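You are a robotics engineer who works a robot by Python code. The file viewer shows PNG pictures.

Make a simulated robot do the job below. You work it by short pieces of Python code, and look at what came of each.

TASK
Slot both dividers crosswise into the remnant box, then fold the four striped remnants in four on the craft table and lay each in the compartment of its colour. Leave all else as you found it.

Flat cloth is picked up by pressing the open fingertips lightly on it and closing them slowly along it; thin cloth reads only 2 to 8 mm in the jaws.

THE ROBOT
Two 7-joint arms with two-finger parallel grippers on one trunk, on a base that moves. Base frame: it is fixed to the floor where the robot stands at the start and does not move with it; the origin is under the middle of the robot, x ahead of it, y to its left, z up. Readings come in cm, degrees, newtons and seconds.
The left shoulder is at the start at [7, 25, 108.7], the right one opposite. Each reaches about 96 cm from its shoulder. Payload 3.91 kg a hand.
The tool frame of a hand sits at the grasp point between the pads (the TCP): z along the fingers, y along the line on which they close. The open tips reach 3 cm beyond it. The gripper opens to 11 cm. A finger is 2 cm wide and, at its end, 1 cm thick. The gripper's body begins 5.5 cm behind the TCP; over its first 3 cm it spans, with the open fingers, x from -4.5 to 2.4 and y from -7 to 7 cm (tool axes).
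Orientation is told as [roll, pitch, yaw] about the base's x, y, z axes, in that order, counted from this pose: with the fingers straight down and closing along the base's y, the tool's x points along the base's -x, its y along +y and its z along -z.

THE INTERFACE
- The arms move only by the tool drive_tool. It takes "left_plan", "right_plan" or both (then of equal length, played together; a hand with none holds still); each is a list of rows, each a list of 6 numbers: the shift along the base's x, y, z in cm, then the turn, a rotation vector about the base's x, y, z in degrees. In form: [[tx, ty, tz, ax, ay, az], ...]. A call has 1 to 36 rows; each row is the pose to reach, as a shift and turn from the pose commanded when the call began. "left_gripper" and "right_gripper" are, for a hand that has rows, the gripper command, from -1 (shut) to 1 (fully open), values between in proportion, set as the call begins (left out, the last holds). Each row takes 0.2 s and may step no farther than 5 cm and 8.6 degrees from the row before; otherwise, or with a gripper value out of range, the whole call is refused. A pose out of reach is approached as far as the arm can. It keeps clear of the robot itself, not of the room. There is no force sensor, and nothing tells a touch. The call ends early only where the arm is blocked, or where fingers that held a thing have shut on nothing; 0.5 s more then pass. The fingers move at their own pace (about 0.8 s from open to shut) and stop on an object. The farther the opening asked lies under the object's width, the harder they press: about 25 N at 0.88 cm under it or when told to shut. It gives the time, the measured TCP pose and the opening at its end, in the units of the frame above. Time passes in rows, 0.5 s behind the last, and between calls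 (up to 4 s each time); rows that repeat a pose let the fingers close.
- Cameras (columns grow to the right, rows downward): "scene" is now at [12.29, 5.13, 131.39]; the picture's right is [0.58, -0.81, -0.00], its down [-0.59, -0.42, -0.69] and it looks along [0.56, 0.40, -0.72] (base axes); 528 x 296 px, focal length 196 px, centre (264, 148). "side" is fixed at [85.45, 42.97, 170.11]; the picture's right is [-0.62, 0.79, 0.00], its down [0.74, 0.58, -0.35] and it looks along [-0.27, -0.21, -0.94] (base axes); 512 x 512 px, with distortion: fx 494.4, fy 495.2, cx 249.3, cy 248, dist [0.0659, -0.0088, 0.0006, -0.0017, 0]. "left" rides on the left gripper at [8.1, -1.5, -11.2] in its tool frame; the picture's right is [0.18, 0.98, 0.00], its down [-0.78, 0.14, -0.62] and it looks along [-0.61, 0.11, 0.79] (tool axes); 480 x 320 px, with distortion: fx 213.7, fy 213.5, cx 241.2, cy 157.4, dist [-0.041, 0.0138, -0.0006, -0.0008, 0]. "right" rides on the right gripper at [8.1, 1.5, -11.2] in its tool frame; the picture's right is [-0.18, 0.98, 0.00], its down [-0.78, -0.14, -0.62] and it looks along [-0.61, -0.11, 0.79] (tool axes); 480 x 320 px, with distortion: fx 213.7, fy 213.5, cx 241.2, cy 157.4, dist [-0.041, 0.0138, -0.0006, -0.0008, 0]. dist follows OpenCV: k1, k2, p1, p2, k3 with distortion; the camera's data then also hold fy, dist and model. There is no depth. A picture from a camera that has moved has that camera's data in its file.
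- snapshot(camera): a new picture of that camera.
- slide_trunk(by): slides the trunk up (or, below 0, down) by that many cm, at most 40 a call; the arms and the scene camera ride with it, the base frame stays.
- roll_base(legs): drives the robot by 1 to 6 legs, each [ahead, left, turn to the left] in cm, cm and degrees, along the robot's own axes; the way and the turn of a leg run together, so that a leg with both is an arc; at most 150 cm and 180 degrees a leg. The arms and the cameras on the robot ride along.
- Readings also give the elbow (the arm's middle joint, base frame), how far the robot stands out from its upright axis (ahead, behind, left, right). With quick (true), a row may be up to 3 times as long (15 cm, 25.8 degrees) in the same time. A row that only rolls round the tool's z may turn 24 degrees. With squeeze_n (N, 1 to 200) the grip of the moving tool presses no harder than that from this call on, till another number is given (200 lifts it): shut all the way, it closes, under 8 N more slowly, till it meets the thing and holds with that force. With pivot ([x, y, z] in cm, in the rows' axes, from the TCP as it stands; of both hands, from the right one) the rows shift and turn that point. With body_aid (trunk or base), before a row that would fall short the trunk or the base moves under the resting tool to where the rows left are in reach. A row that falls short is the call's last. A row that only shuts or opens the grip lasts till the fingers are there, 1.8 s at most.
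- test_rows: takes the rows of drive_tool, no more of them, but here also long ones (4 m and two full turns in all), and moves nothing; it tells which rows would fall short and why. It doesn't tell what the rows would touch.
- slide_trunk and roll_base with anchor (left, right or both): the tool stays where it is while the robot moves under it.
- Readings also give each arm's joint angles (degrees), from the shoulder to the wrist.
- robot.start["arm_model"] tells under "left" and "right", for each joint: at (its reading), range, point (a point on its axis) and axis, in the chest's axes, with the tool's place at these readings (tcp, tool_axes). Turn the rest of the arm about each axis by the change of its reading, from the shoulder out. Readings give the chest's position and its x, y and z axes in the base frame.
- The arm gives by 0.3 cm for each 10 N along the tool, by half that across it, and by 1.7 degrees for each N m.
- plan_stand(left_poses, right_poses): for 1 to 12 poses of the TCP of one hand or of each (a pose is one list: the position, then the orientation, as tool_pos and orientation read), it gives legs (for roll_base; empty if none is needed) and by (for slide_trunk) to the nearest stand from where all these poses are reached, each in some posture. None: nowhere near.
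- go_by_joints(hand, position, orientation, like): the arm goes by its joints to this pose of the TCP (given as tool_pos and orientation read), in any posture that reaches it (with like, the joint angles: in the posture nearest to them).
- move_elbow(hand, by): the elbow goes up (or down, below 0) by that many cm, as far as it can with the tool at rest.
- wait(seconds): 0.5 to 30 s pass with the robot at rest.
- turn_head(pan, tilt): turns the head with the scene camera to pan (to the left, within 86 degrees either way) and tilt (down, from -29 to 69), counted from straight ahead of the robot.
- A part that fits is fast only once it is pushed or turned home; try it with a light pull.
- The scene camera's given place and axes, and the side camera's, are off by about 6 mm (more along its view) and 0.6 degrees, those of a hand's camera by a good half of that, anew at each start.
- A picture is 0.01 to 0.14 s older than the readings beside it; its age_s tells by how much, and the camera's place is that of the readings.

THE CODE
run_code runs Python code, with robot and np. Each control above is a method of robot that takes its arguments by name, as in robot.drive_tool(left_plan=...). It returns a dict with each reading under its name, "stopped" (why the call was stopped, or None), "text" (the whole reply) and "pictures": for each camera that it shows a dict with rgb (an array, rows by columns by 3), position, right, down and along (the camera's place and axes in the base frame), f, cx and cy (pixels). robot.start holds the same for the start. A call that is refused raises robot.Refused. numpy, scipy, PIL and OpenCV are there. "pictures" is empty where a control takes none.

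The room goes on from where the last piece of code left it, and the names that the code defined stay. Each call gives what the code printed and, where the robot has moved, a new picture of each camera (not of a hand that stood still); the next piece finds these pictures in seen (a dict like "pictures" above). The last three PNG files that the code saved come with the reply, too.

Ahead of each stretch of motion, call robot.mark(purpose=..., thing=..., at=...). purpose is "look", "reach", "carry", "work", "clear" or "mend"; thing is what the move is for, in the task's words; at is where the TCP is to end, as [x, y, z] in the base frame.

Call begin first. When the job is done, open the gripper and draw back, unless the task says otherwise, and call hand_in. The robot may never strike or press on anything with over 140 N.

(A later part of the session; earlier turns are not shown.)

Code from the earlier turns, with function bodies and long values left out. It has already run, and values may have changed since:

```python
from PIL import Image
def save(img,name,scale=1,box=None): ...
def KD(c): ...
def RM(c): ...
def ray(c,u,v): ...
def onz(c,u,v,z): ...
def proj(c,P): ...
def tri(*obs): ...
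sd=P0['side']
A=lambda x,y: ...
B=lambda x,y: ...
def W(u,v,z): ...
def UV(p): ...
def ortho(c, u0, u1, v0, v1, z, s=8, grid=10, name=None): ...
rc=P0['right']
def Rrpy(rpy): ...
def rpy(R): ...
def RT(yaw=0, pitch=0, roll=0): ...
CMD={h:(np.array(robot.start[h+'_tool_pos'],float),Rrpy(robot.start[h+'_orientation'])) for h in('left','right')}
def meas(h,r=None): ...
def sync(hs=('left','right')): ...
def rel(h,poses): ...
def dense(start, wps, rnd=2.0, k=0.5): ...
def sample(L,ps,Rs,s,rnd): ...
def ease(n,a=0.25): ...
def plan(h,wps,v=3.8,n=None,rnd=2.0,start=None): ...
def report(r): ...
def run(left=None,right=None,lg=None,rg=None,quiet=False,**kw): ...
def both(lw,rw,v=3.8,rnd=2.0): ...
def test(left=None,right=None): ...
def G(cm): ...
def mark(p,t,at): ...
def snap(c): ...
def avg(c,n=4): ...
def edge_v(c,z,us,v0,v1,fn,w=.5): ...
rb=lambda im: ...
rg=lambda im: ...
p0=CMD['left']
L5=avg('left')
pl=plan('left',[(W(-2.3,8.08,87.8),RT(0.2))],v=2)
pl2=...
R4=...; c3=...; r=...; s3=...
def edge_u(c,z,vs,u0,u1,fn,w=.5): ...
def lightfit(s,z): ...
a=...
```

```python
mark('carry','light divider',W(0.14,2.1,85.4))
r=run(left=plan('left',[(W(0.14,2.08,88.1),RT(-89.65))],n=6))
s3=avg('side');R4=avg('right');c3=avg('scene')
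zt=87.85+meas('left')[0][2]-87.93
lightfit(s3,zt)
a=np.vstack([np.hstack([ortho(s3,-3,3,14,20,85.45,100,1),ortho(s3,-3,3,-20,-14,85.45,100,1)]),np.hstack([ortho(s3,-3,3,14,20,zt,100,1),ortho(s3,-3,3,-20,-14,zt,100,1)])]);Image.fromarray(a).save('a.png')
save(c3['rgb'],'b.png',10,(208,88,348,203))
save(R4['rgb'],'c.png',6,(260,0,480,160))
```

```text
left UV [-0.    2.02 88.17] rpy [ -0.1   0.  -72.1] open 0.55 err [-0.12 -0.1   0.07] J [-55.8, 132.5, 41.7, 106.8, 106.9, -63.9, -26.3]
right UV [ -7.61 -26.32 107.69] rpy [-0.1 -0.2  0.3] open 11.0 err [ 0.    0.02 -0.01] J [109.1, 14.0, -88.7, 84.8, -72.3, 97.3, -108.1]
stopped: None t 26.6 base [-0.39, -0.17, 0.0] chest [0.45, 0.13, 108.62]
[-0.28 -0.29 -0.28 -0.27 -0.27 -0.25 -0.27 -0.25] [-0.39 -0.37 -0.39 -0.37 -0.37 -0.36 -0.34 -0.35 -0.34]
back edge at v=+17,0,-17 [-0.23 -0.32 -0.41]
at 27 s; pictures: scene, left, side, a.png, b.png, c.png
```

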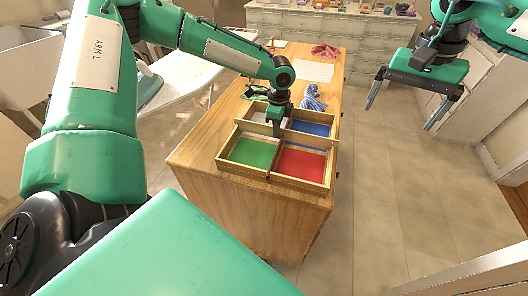

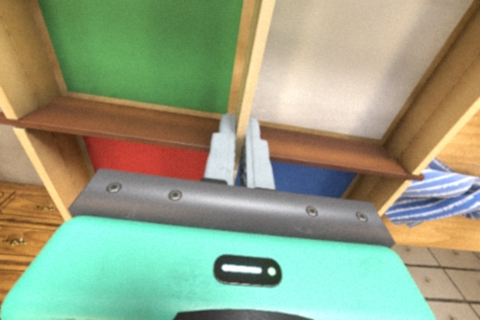

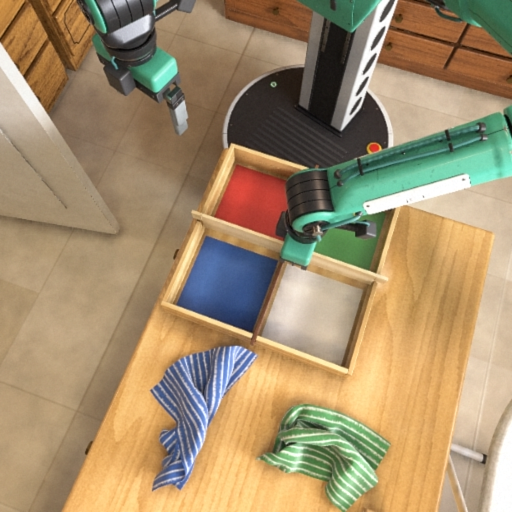

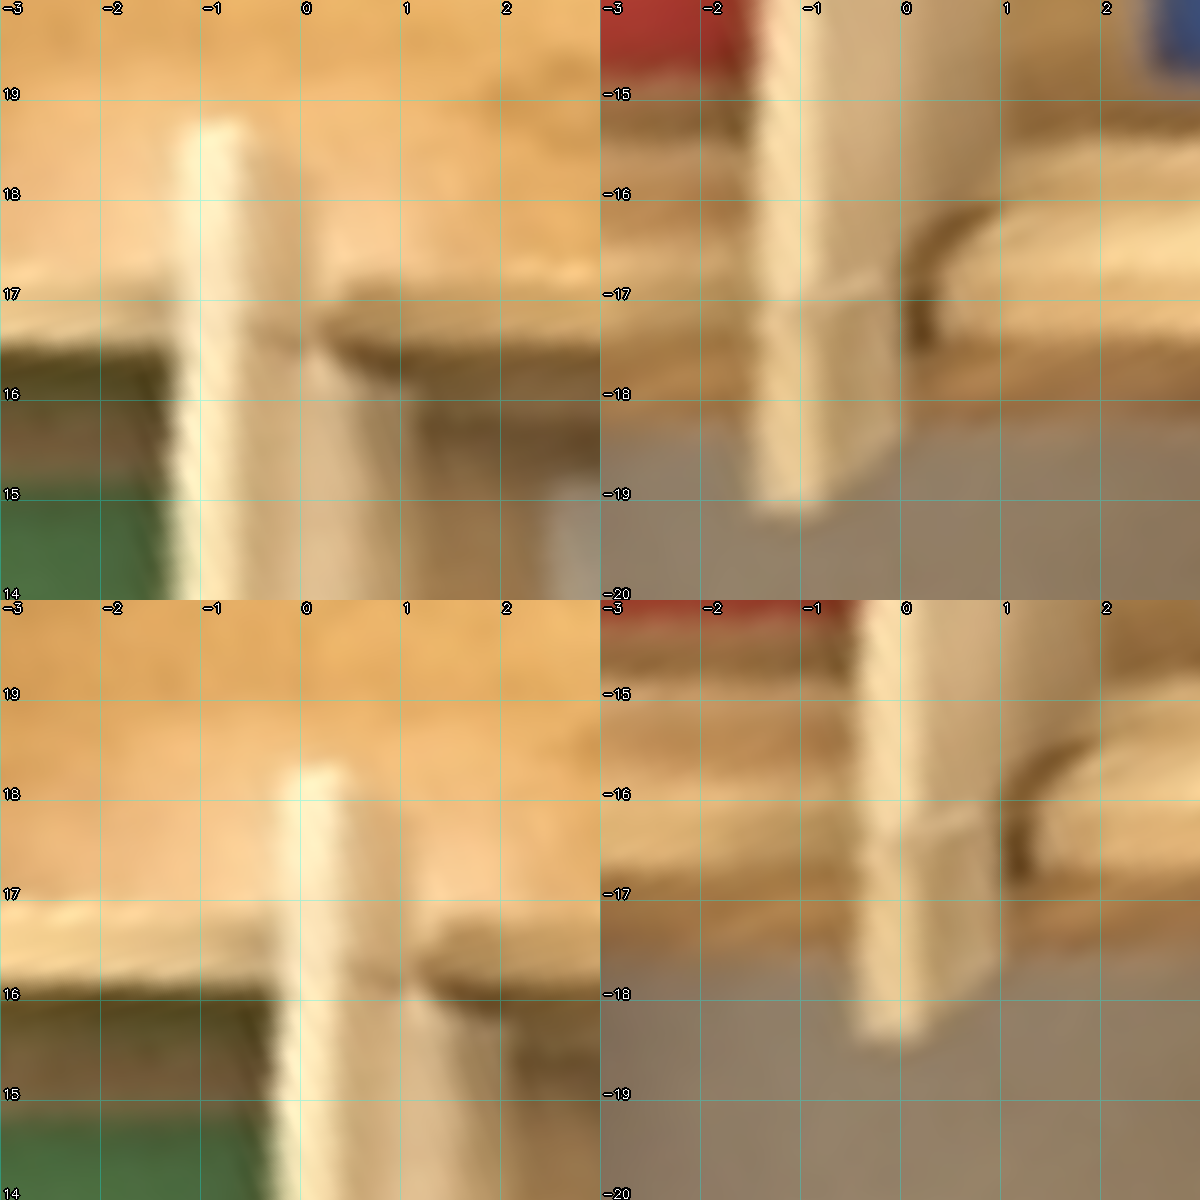

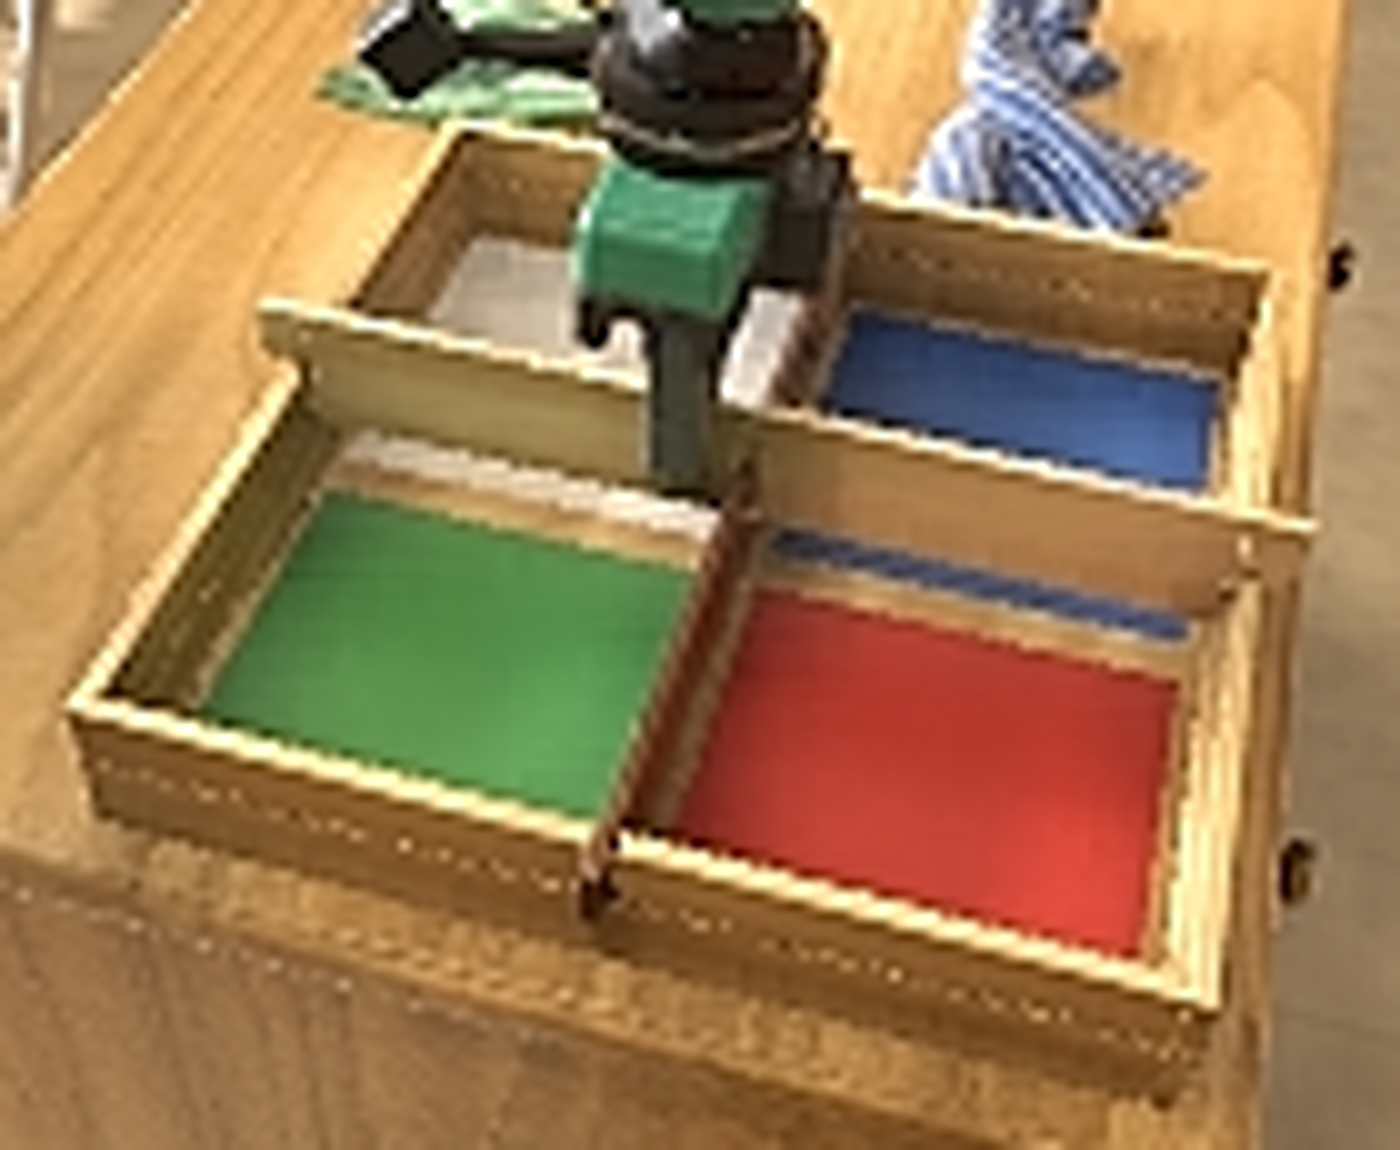

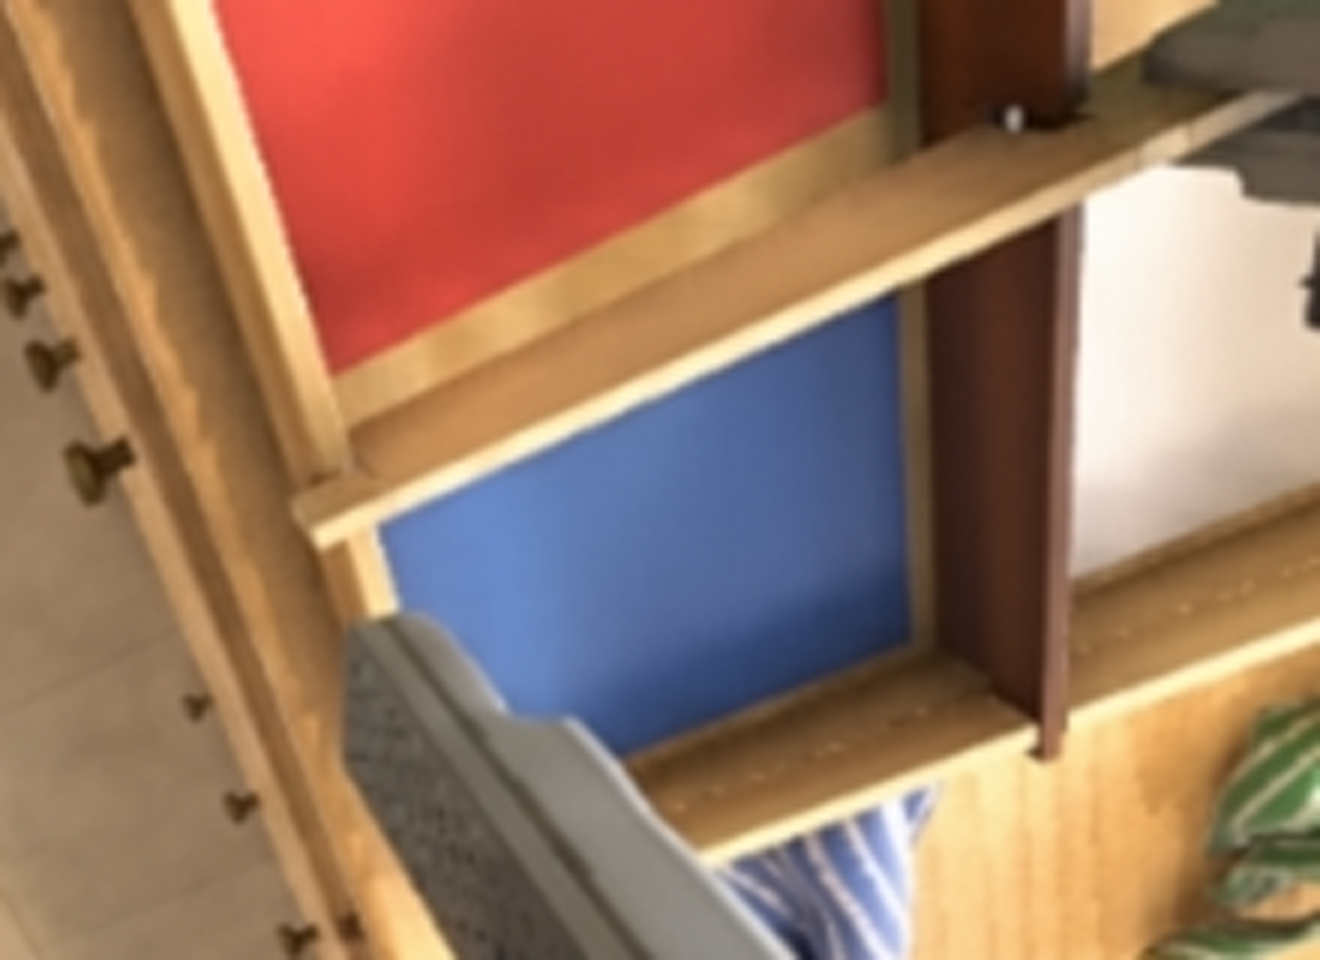

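```python
mark('work','light divider',W(0.11,2.1,85.4))
r=run(left=[(W(0.11,2.1,88.05),RT(-89.35)),(W(0.11,2.1,87.9),RT(-89.4)),(W(0.11,2.1,87.6),RT(-89.6)),(W(0.11,2.1,87.3),RT(-89.65)),(W(0.11,2.1,87.1),RT(-89.65))])
s3=avg('side');R4=avg('right');c3=avg('scene')
zt=87.85+meas('left')[0][2]-87.93
lightfit(s3,zt)
a=np.vstack([np.hstack([ortho(s3,-3,3,14,20,85.45,100,1),ortho(s3,-3,3,-20,-14,85.45,100,1)])]);Image.fromarray(a).save('a.png')
save(c3['rgb'],'b.png',10,(208,88,348,203))
save(R4['rgb'],'c.png',6,(260,0,480,160))
```

```text
left UV [ 0.02  2.06 88.02] rpy [  0.3  -0.4 -71.6] open 0.55 err [-0.07 -0.06  0.92] J [-56.1, 132.4, 41.6, 106.7, 106.6, -63.3, -25.9]
right UV [ -7.68 -26.3  107.7 ] rpy [ 0.  -0.2  0.3] open 11.0 err [-0.07  0.02  0.  ] J [109.0, 13.9, -88.7, 84.7, -72.4, 97.3, -108.2]
stopped: None t 27.9 base [-0.39, -0.17, 0.0] chest [0.28, 0.1, 108.61]
[-0.33 -0.34 -0.33 -0.31 -0.32 -0.3  -0.3  -0.28] [-0.48 -0.46 -0.47 -0.44 -0.44 -0.45 -0.42 -0.42 -0.41]
back edge at v=+17,0,-17 [-0.26 -0.38 -0.51]
at 28 s; pictures: scene, side, a.png, b.png, c.png
```

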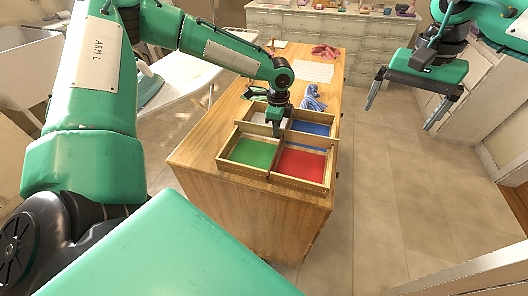

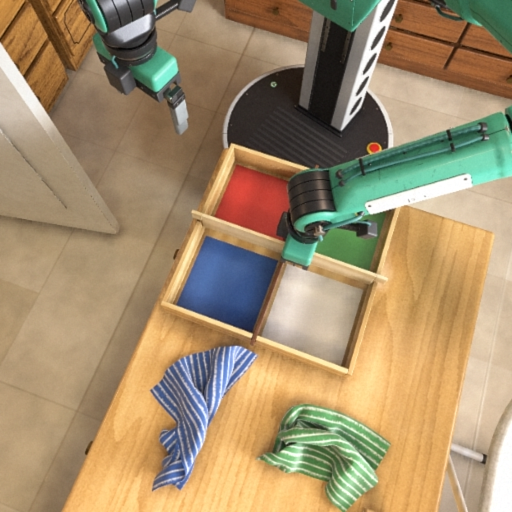

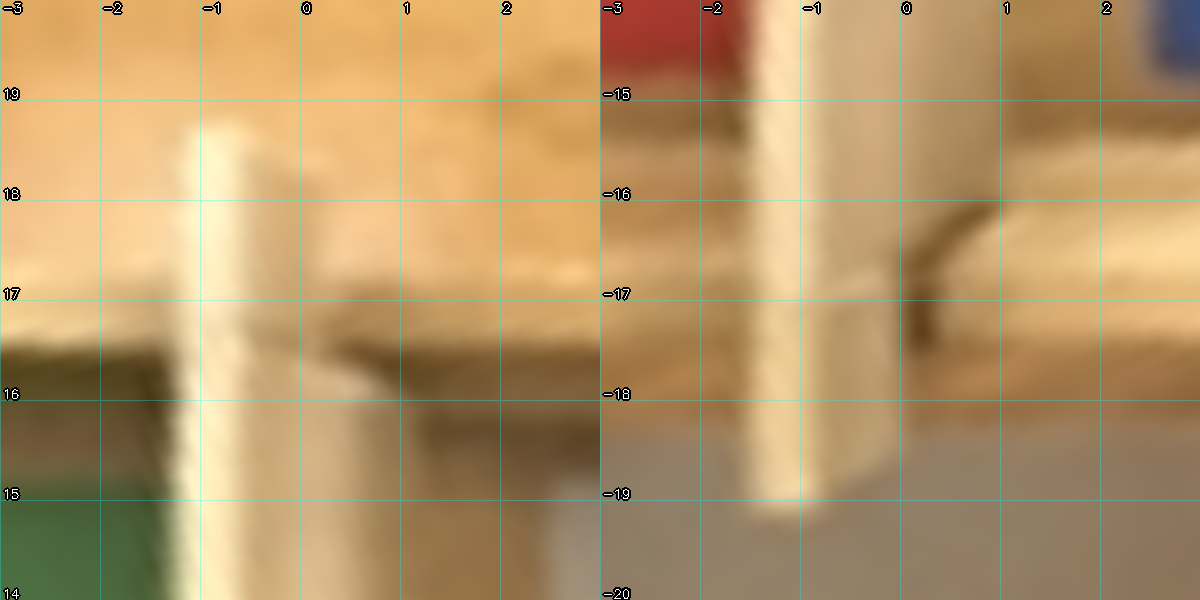

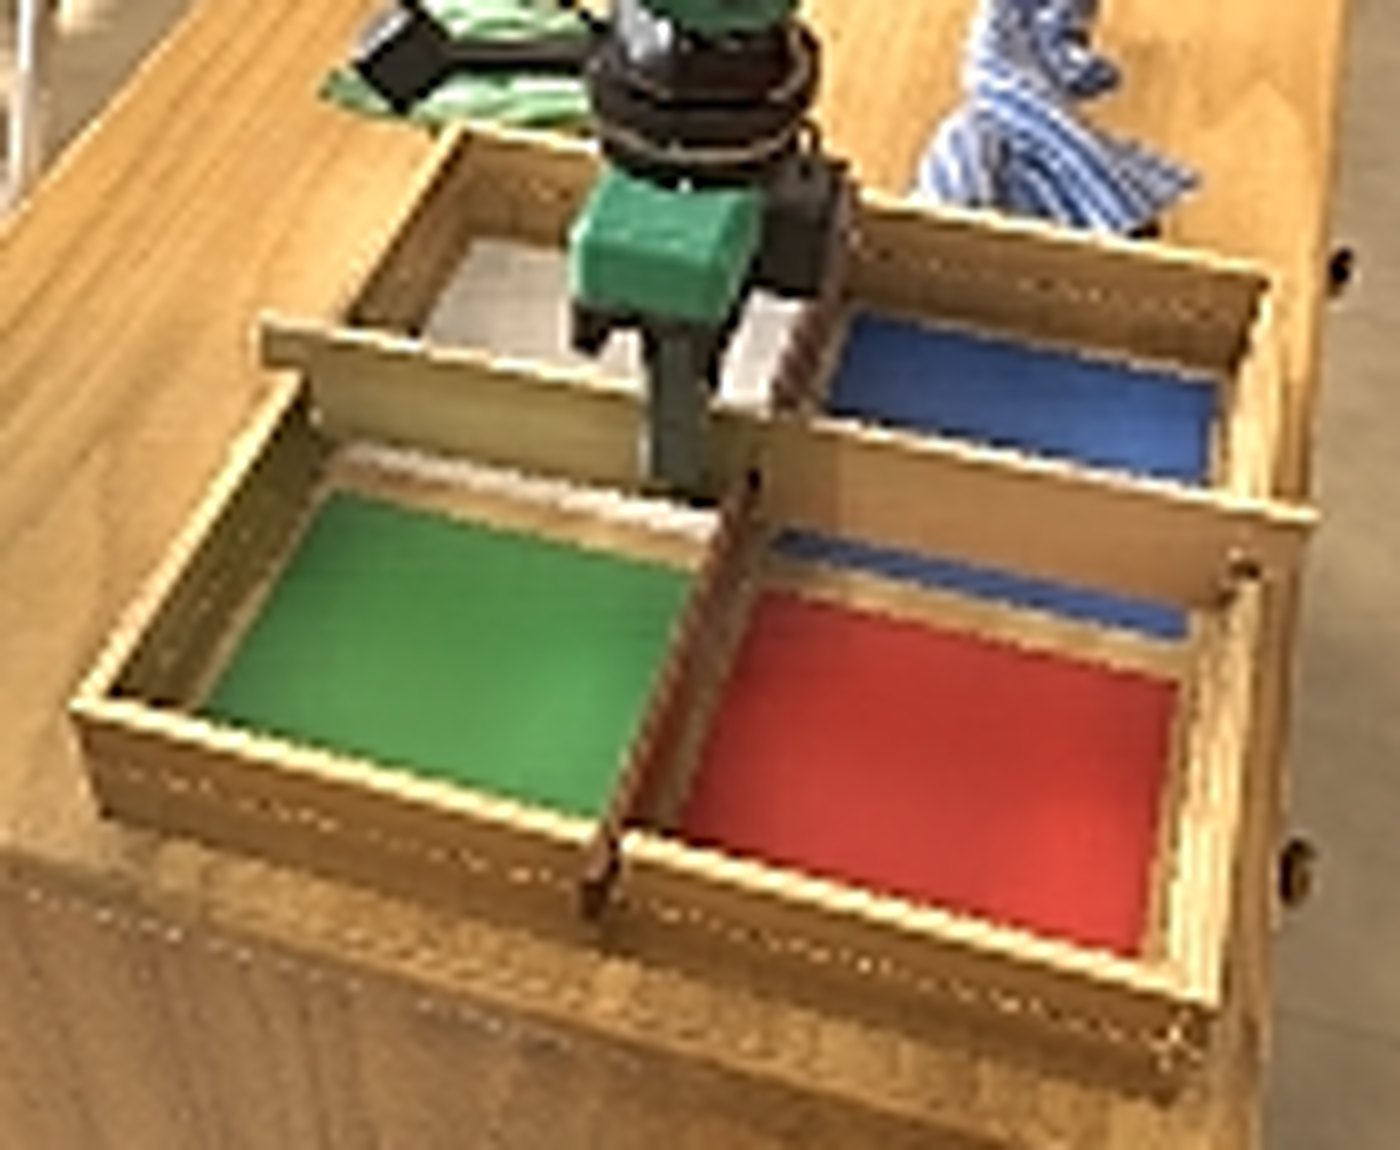

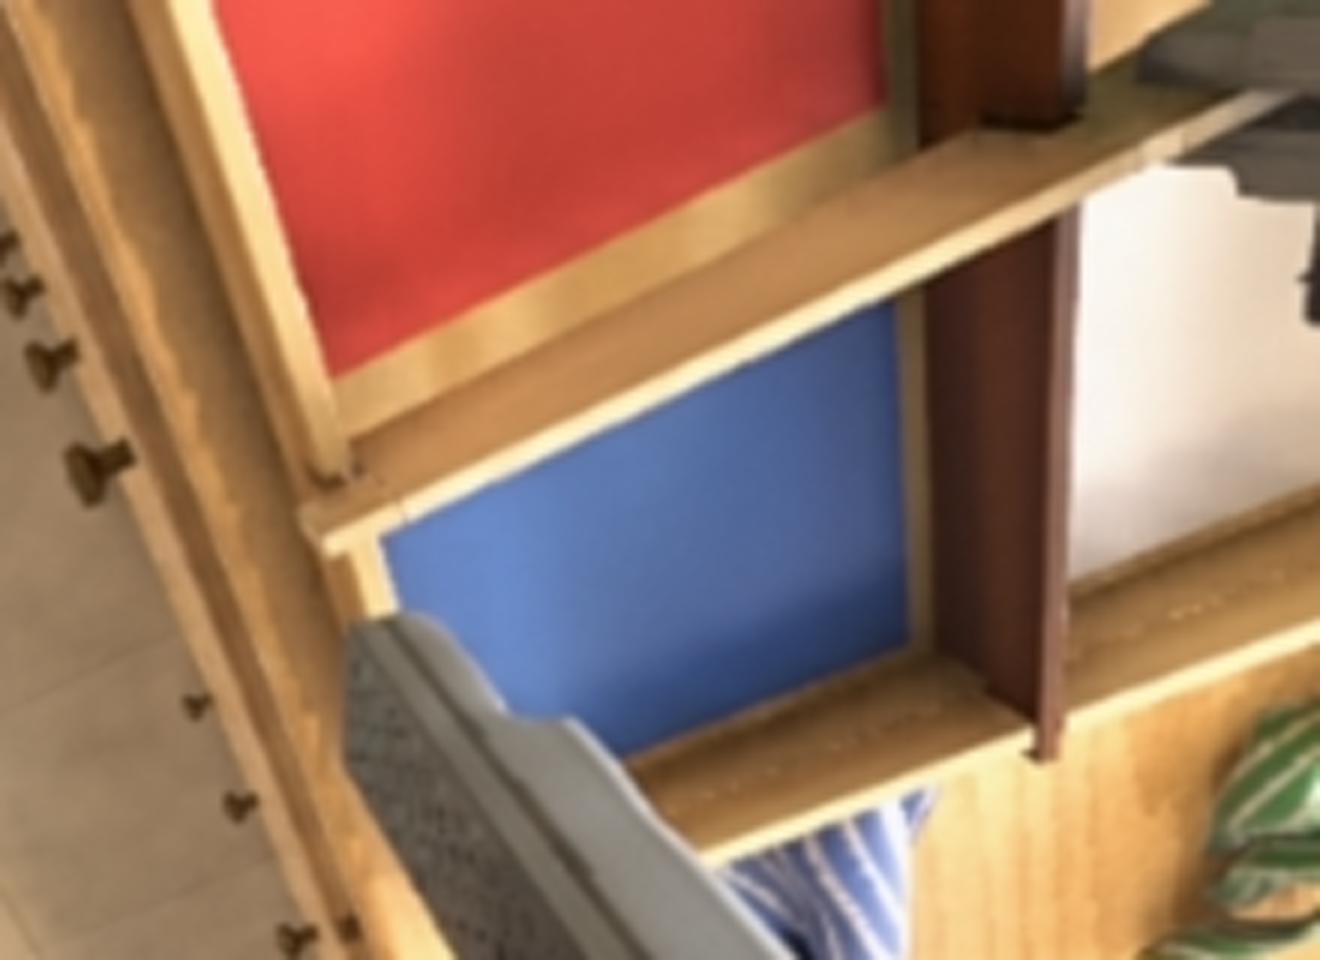

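```python
L8=avg('left')
a=np.hstack([ortho(R4,-3,3,-19,5,85.45,50,1),ortho(R4,-3,3,-19,5,87.95,50,1),ortho(rc,-3,3,-19,5,85.45,50,1),ortho(R4,-3,3,-19,5,83.1,50,1)]);Image.fromarray(a).save('a.png')
a=np.vstack([ortho(L8,-6,6,-3,3,85.3,100,1),ortho(L8,-6,6,-3,3,80.6,100,1)]);Image.fromarray(a).save('b.png')
a=np.vstack([ortho(s3,-2,18,-2,2,85.45,60,1),ortho(L5,-6,6,-2,2,85.3,100,1),ortho(L5,-6,6,14,18,85.3,100,1)]);Image.fromarray(a).save('c.png')
```

```text
at 28 s; pictures: a.png, b.png, c.png
```

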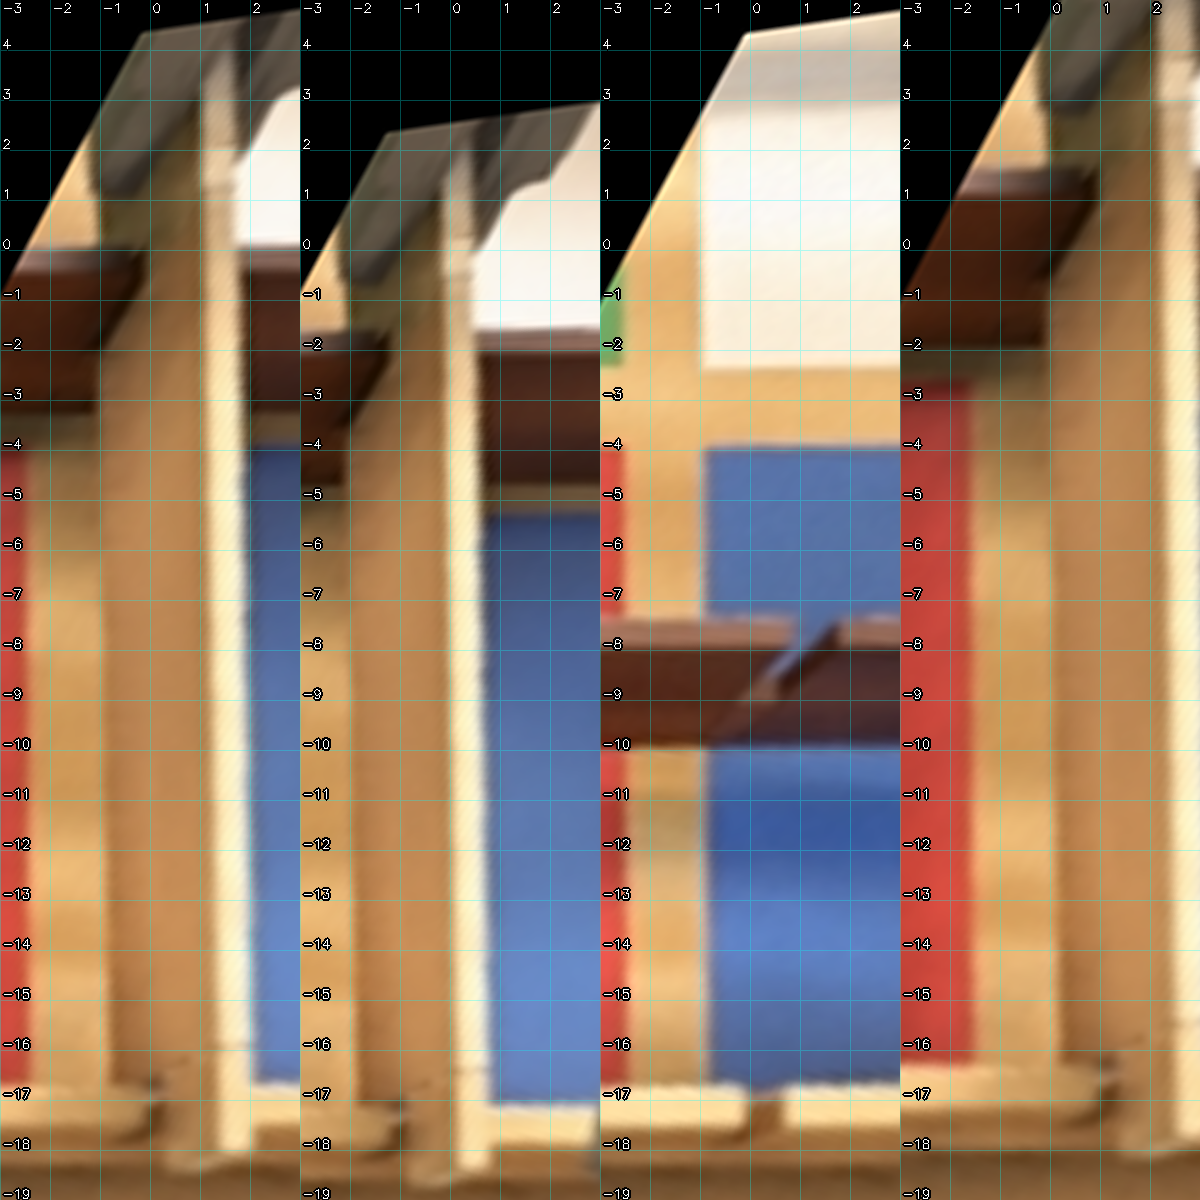

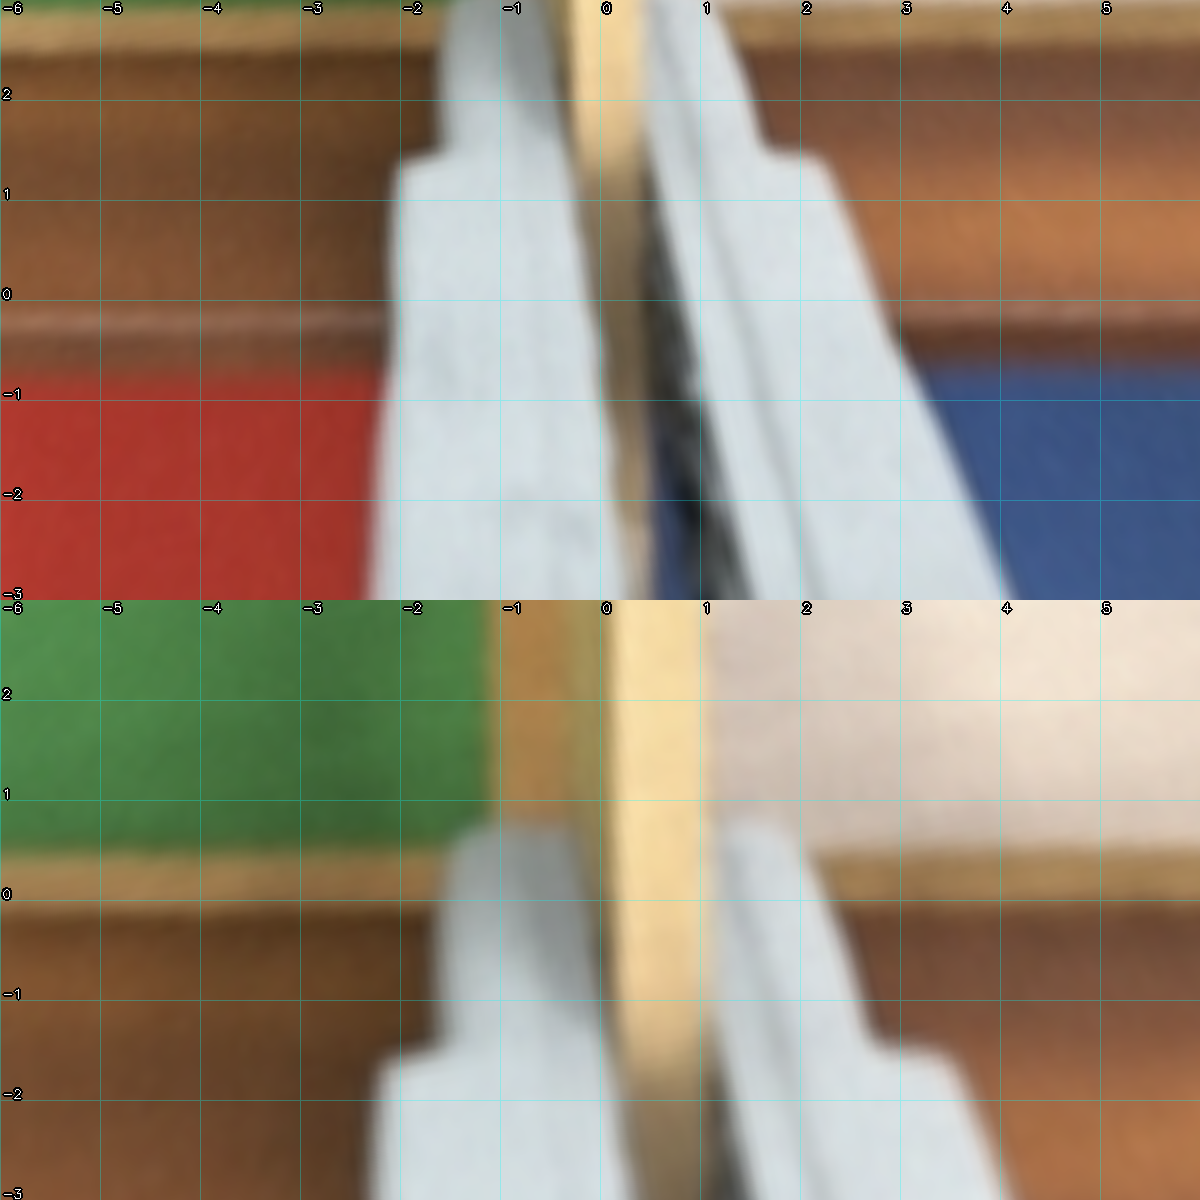

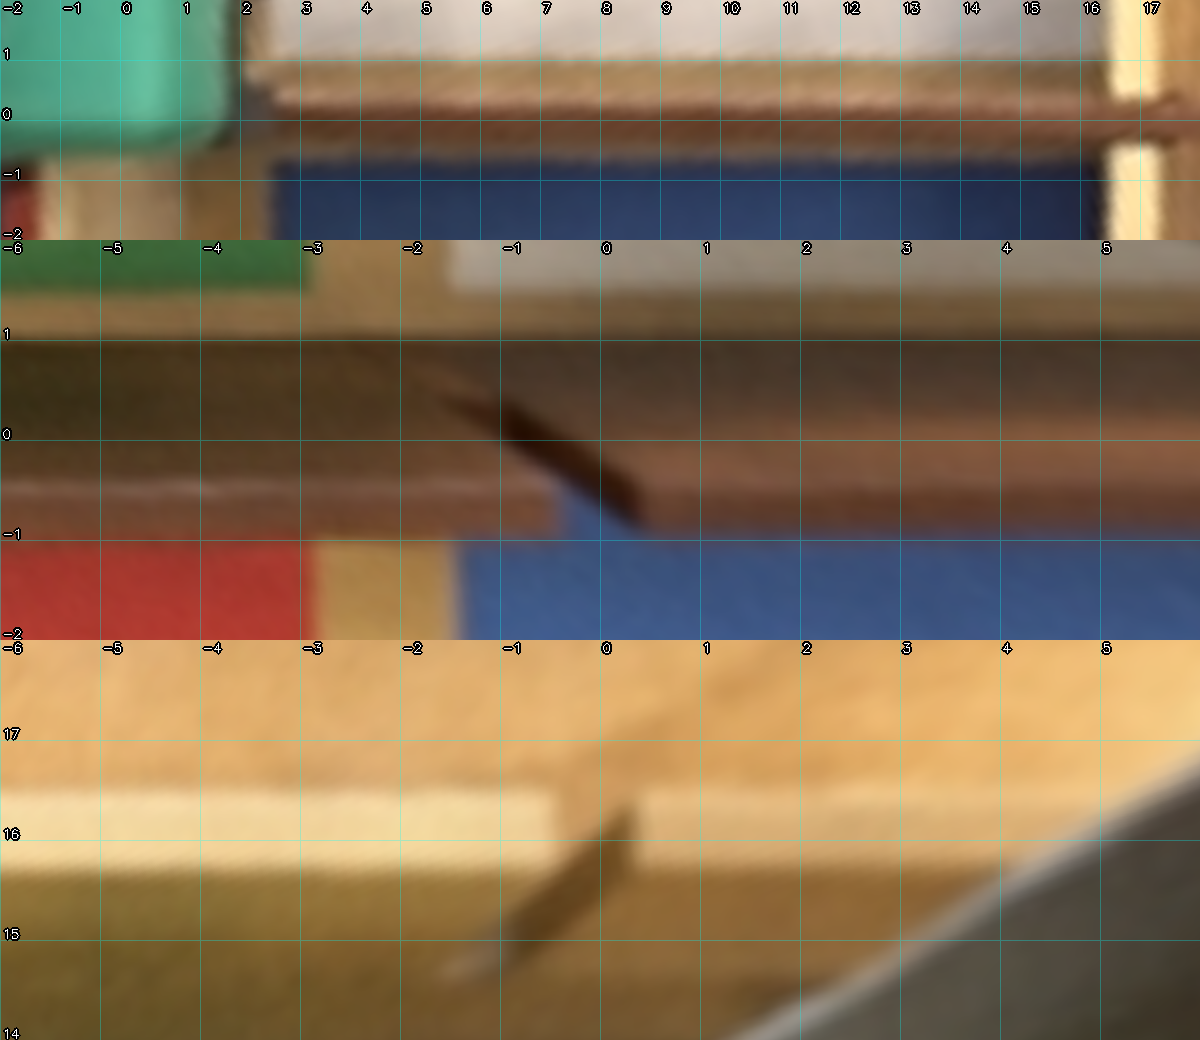

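```python
mark('mend','light divider',W(0,2.1,85.4))
r=run(left=[(W(0.11,2.1,87.9),RT(-89.7)),(W(0.04,2.1,87.95),RT(-89.7)),(W(-0.03,2.1,87.85),RT(-89.7)),(W(-0.05,2.1,87.6),RT(-89.7))])
def lookL():
    global s3,R4,c3
    s3=avg('side');R4=avg('right');c3=avg('scene')
    zt=87.85+meas('left')[0][2]-87.93
    lightfit(s3,zt)
    a=np.vstack([np.hstack([ortho(s3,-3,3,14,20,85.45,100,1),ortho(s3,-3,3,-20,-14,85.45,100,1)])]);Image.fromarray(a).save('a.png')
    save(c3['rgb'],'b.png',10,(225,105,348,165))
    save(R4['rgb'],'c.png',6,(290,0,480,110))
lookL()
```

```text
left UV [-0.16  2.04 87.75] rpy [ -0.1   0.  -71.9] open 0.55 err [-0.09 -0.09  0.15] J [-56.0, 132.6, 41.3, 107.1, 106.6, -63.4, -25.8]
right UV [ -7.59 -26.34 107.72] rpy [ 0.  -0.2  0.3] open 11.0 err [0.03 0.01 0.02] J [109.2, 14.0, -88.6, 84.8, -72.3, 97.3, -108.1]
stopped: None t 29.1 base [-0.39, -0.17, 0.0] chest [0.46, 0.12, 108.6]
[-0.52 -0.51 -0.51 -0.47 -0.48 -0.44 -0.44 -0.42] [-0.82 -0.79 -0.8  -0.78 -0.74 -0.74 -0.72 -0.7  -0.69]
back edge at v=+17,0,-17 [-0.35 -0.63 -0.9 ]
at 29 s; pictures: scene, side, a.png, b.png, c.png
```

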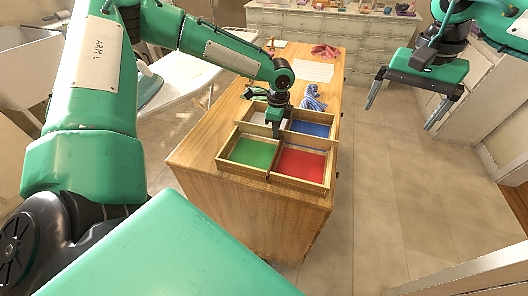

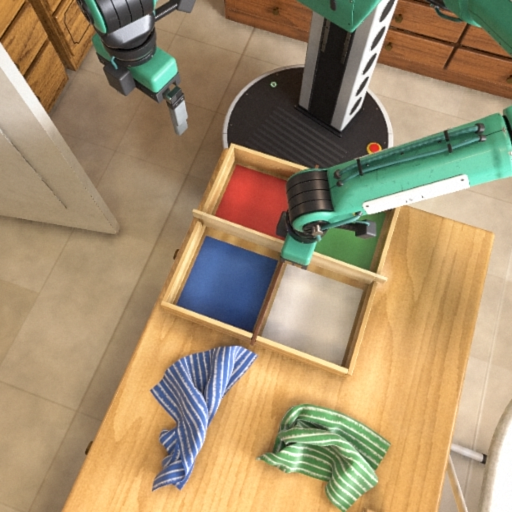

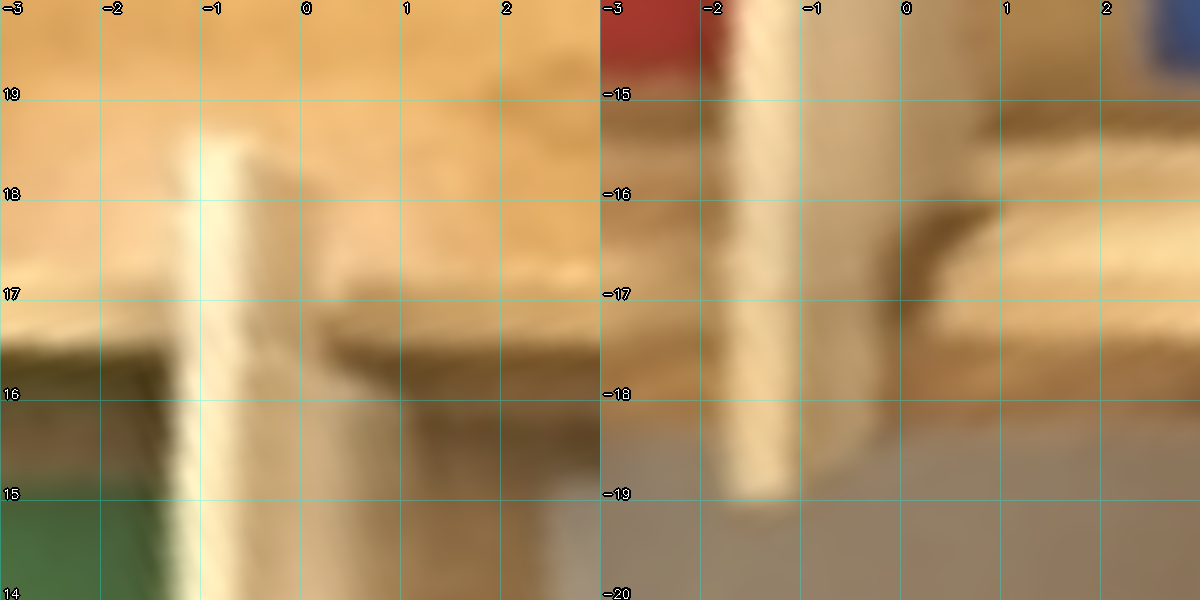

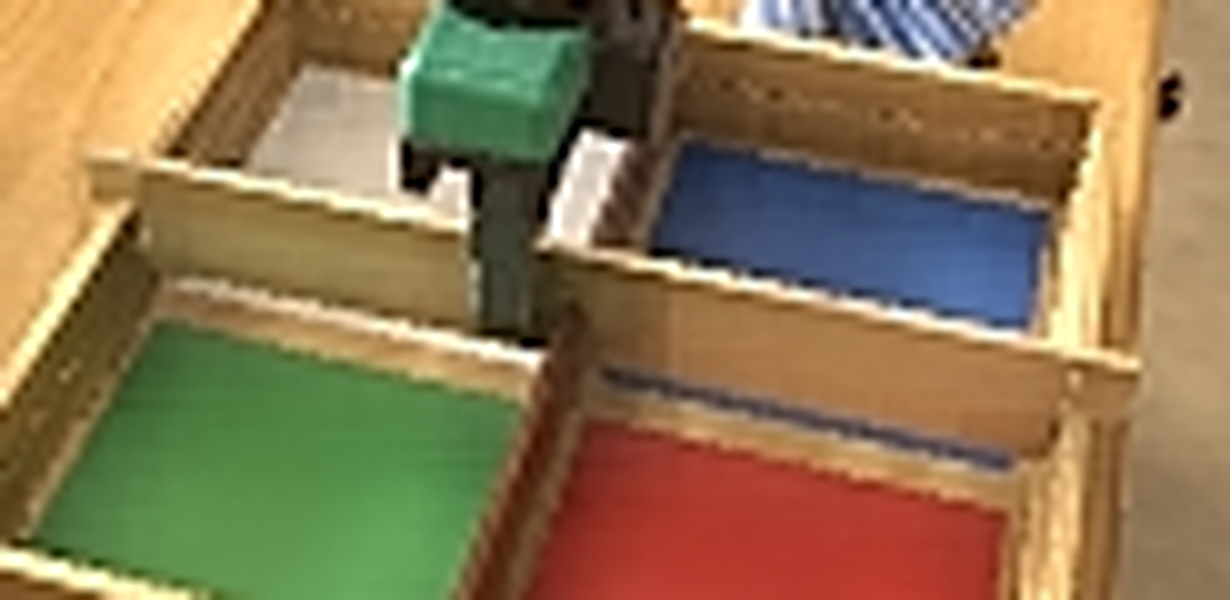

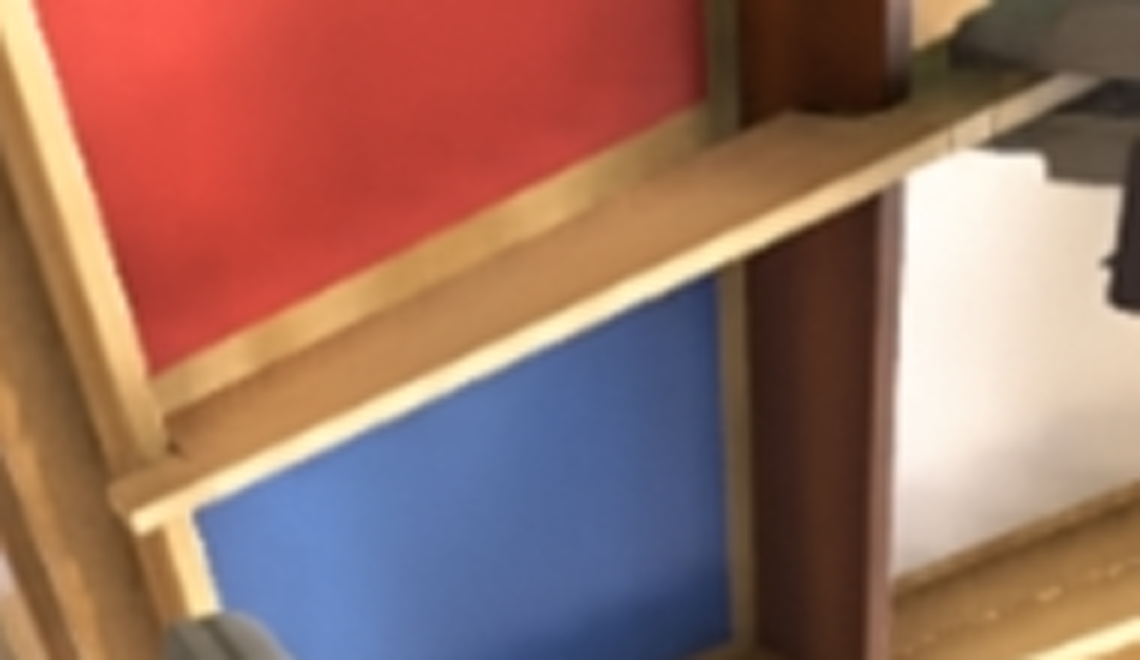

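```python
r=run(left=[(W(0.02,2.1,87.7),RT(-89.45)),(W(0.08,2.1,87.65),RT(-89.2)),(W(0.12,2.1,87.6),RT(-89.0)),(W(0.12,2.1,87.4),RT(-89.0))])
lookL()
```

```text
left UV [-0.01  2.05 87.46] rpy [ -0.2   0.  -71.4] open 0.55 err [-0.11 -0.09  0.06] J [-56.4, 132.8, 41.2, 106.7, 106.7, -63.2, -25.5]
right UV [ -7.59 -26.33 107.71] rpy [ 0.  -0.2  0.3] open 11.0 err [0.02 0.02 0.01] J [109.1, 14.0, -88.7, 84.8, -72.3, 97.3, -108.1]
stopped: None t 30.2 base [-0.39, -0.17, 0.0] chest [0.45, 0.13, 108.6]
[-0.41 -0.43 -0.41 -0.41 -0.4  -0.39 -0.41 -0.39] [-0.48 -0.48 -0.48 -0.46 -0.48 -0.46 -0.46 -0.46 -0.43]
back edge at v=+17,0,-17 [-0.38 -0.44 -0.5 ]
at 30 s; pictures: scene, side, a.png, b.png, c.png
```

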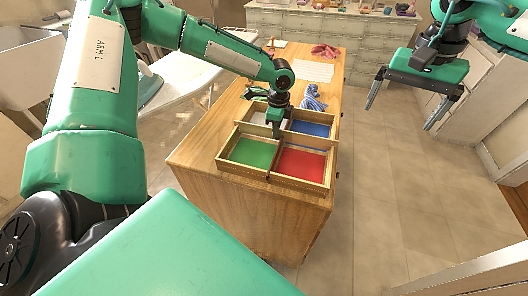

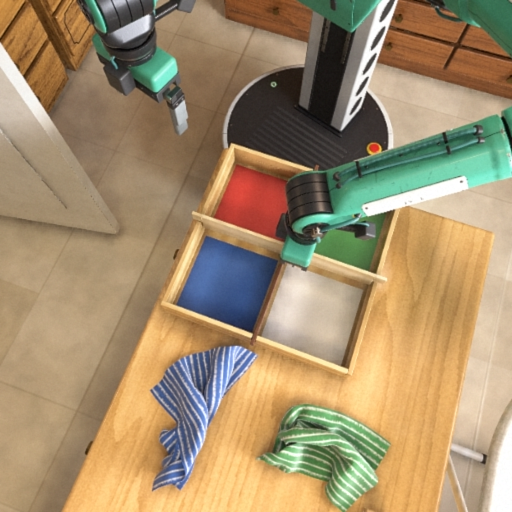

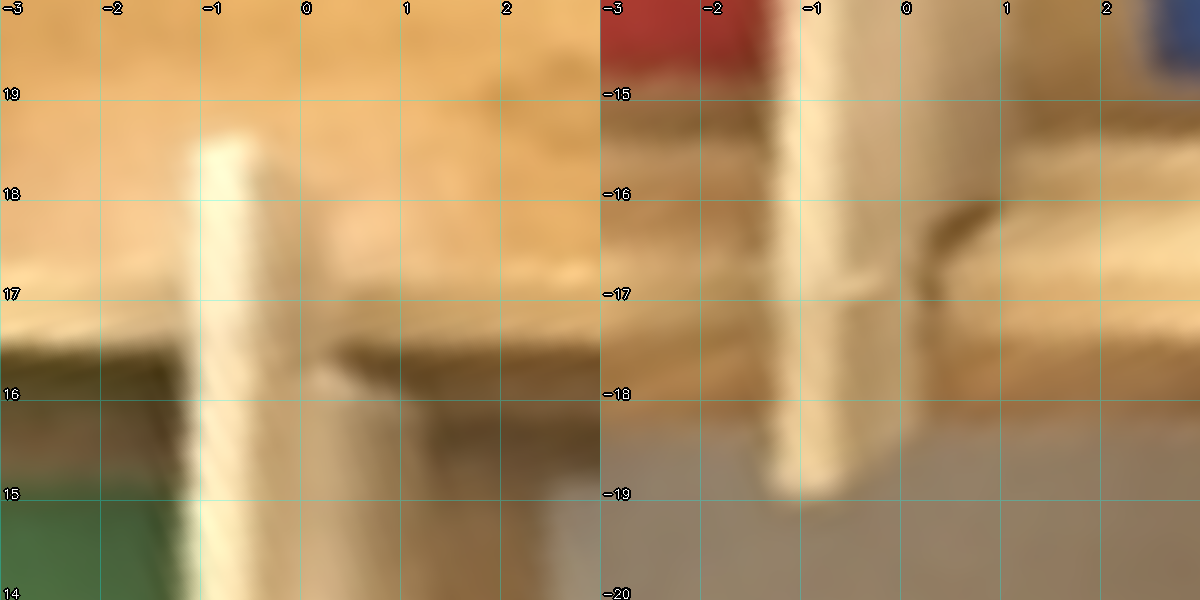

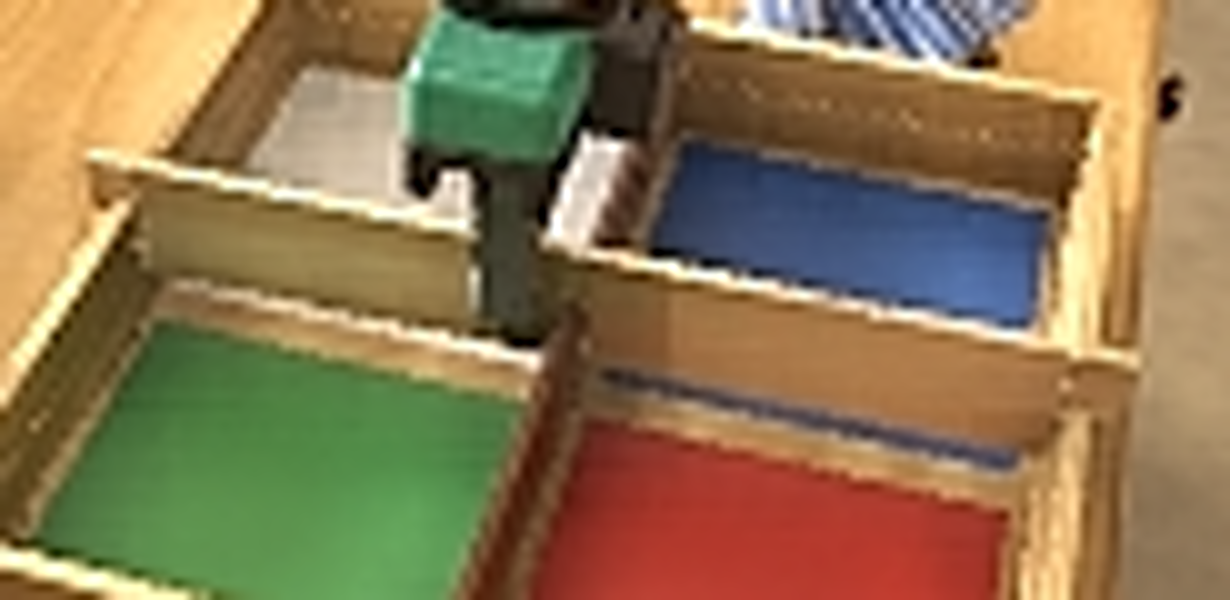

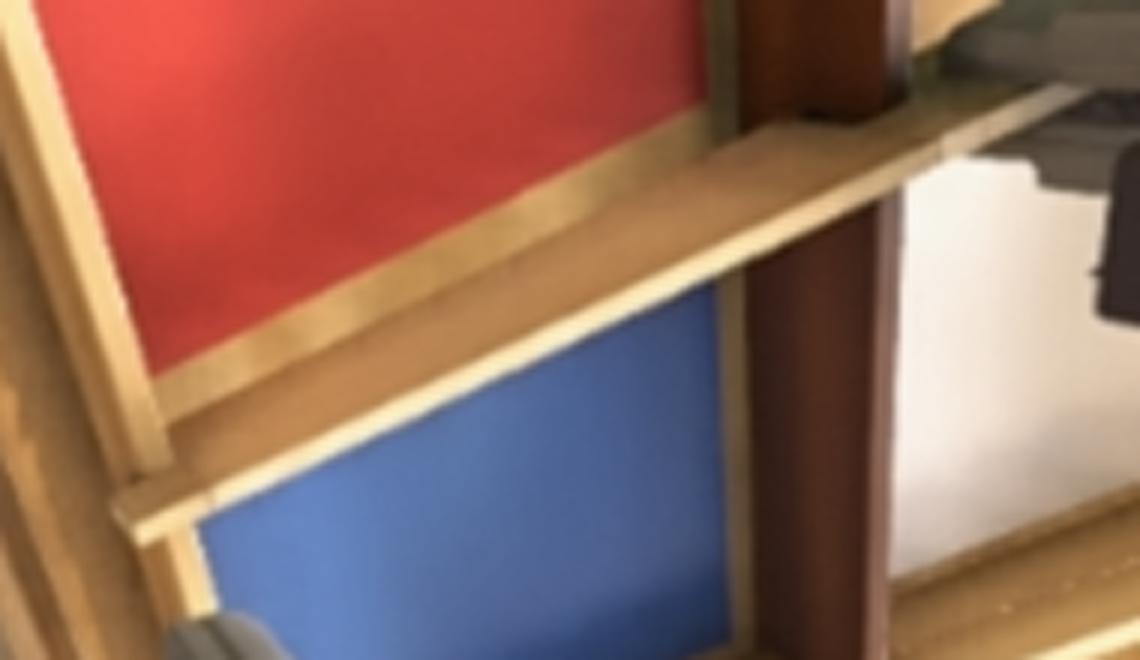

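```python
mark('work','light divider',W(0.1,2.1,85.3))
r=run(left=plan('left',[(W(0.11,2.1,84.6),RT(-89.15))],n=6))
lookL()
```

```text
left UV [-0.    2.09 85.58] rpy [ -0.1   0.2 -71.4] open 0.55 err [-0.1  -0.04  0.98] J [-58.5, 133.4, 40.5, 106.1, 105.4, -61.1, -25.1]
right UV [ -7.73 -26.33 107.75] rpy [ 0.  -0.2  0.3] open 11.0 err [-0.11 -0.02  0.05] J [109.0, 13.9, -88.7, 84.7, -72.4, 97.3, -108.2]
stopped: None t 31.7 base [-0.39, -0.17, 0.0] chest [0.24, 0.05, 108.64]
[-0.41 -0.43 -0.43 -0.42 -0.44 -0.42 -0.43 -0.45] [-0.37 -0.38 -0.38 -0.37 -0.39 -0.38 -0.38 -0.39 -0.38]
back edge at v=+17,0,-17 [-0.45 -0.4  -0.36]
at 32 s; pictures: scene, left, side, a.png, b.png, c.png
```

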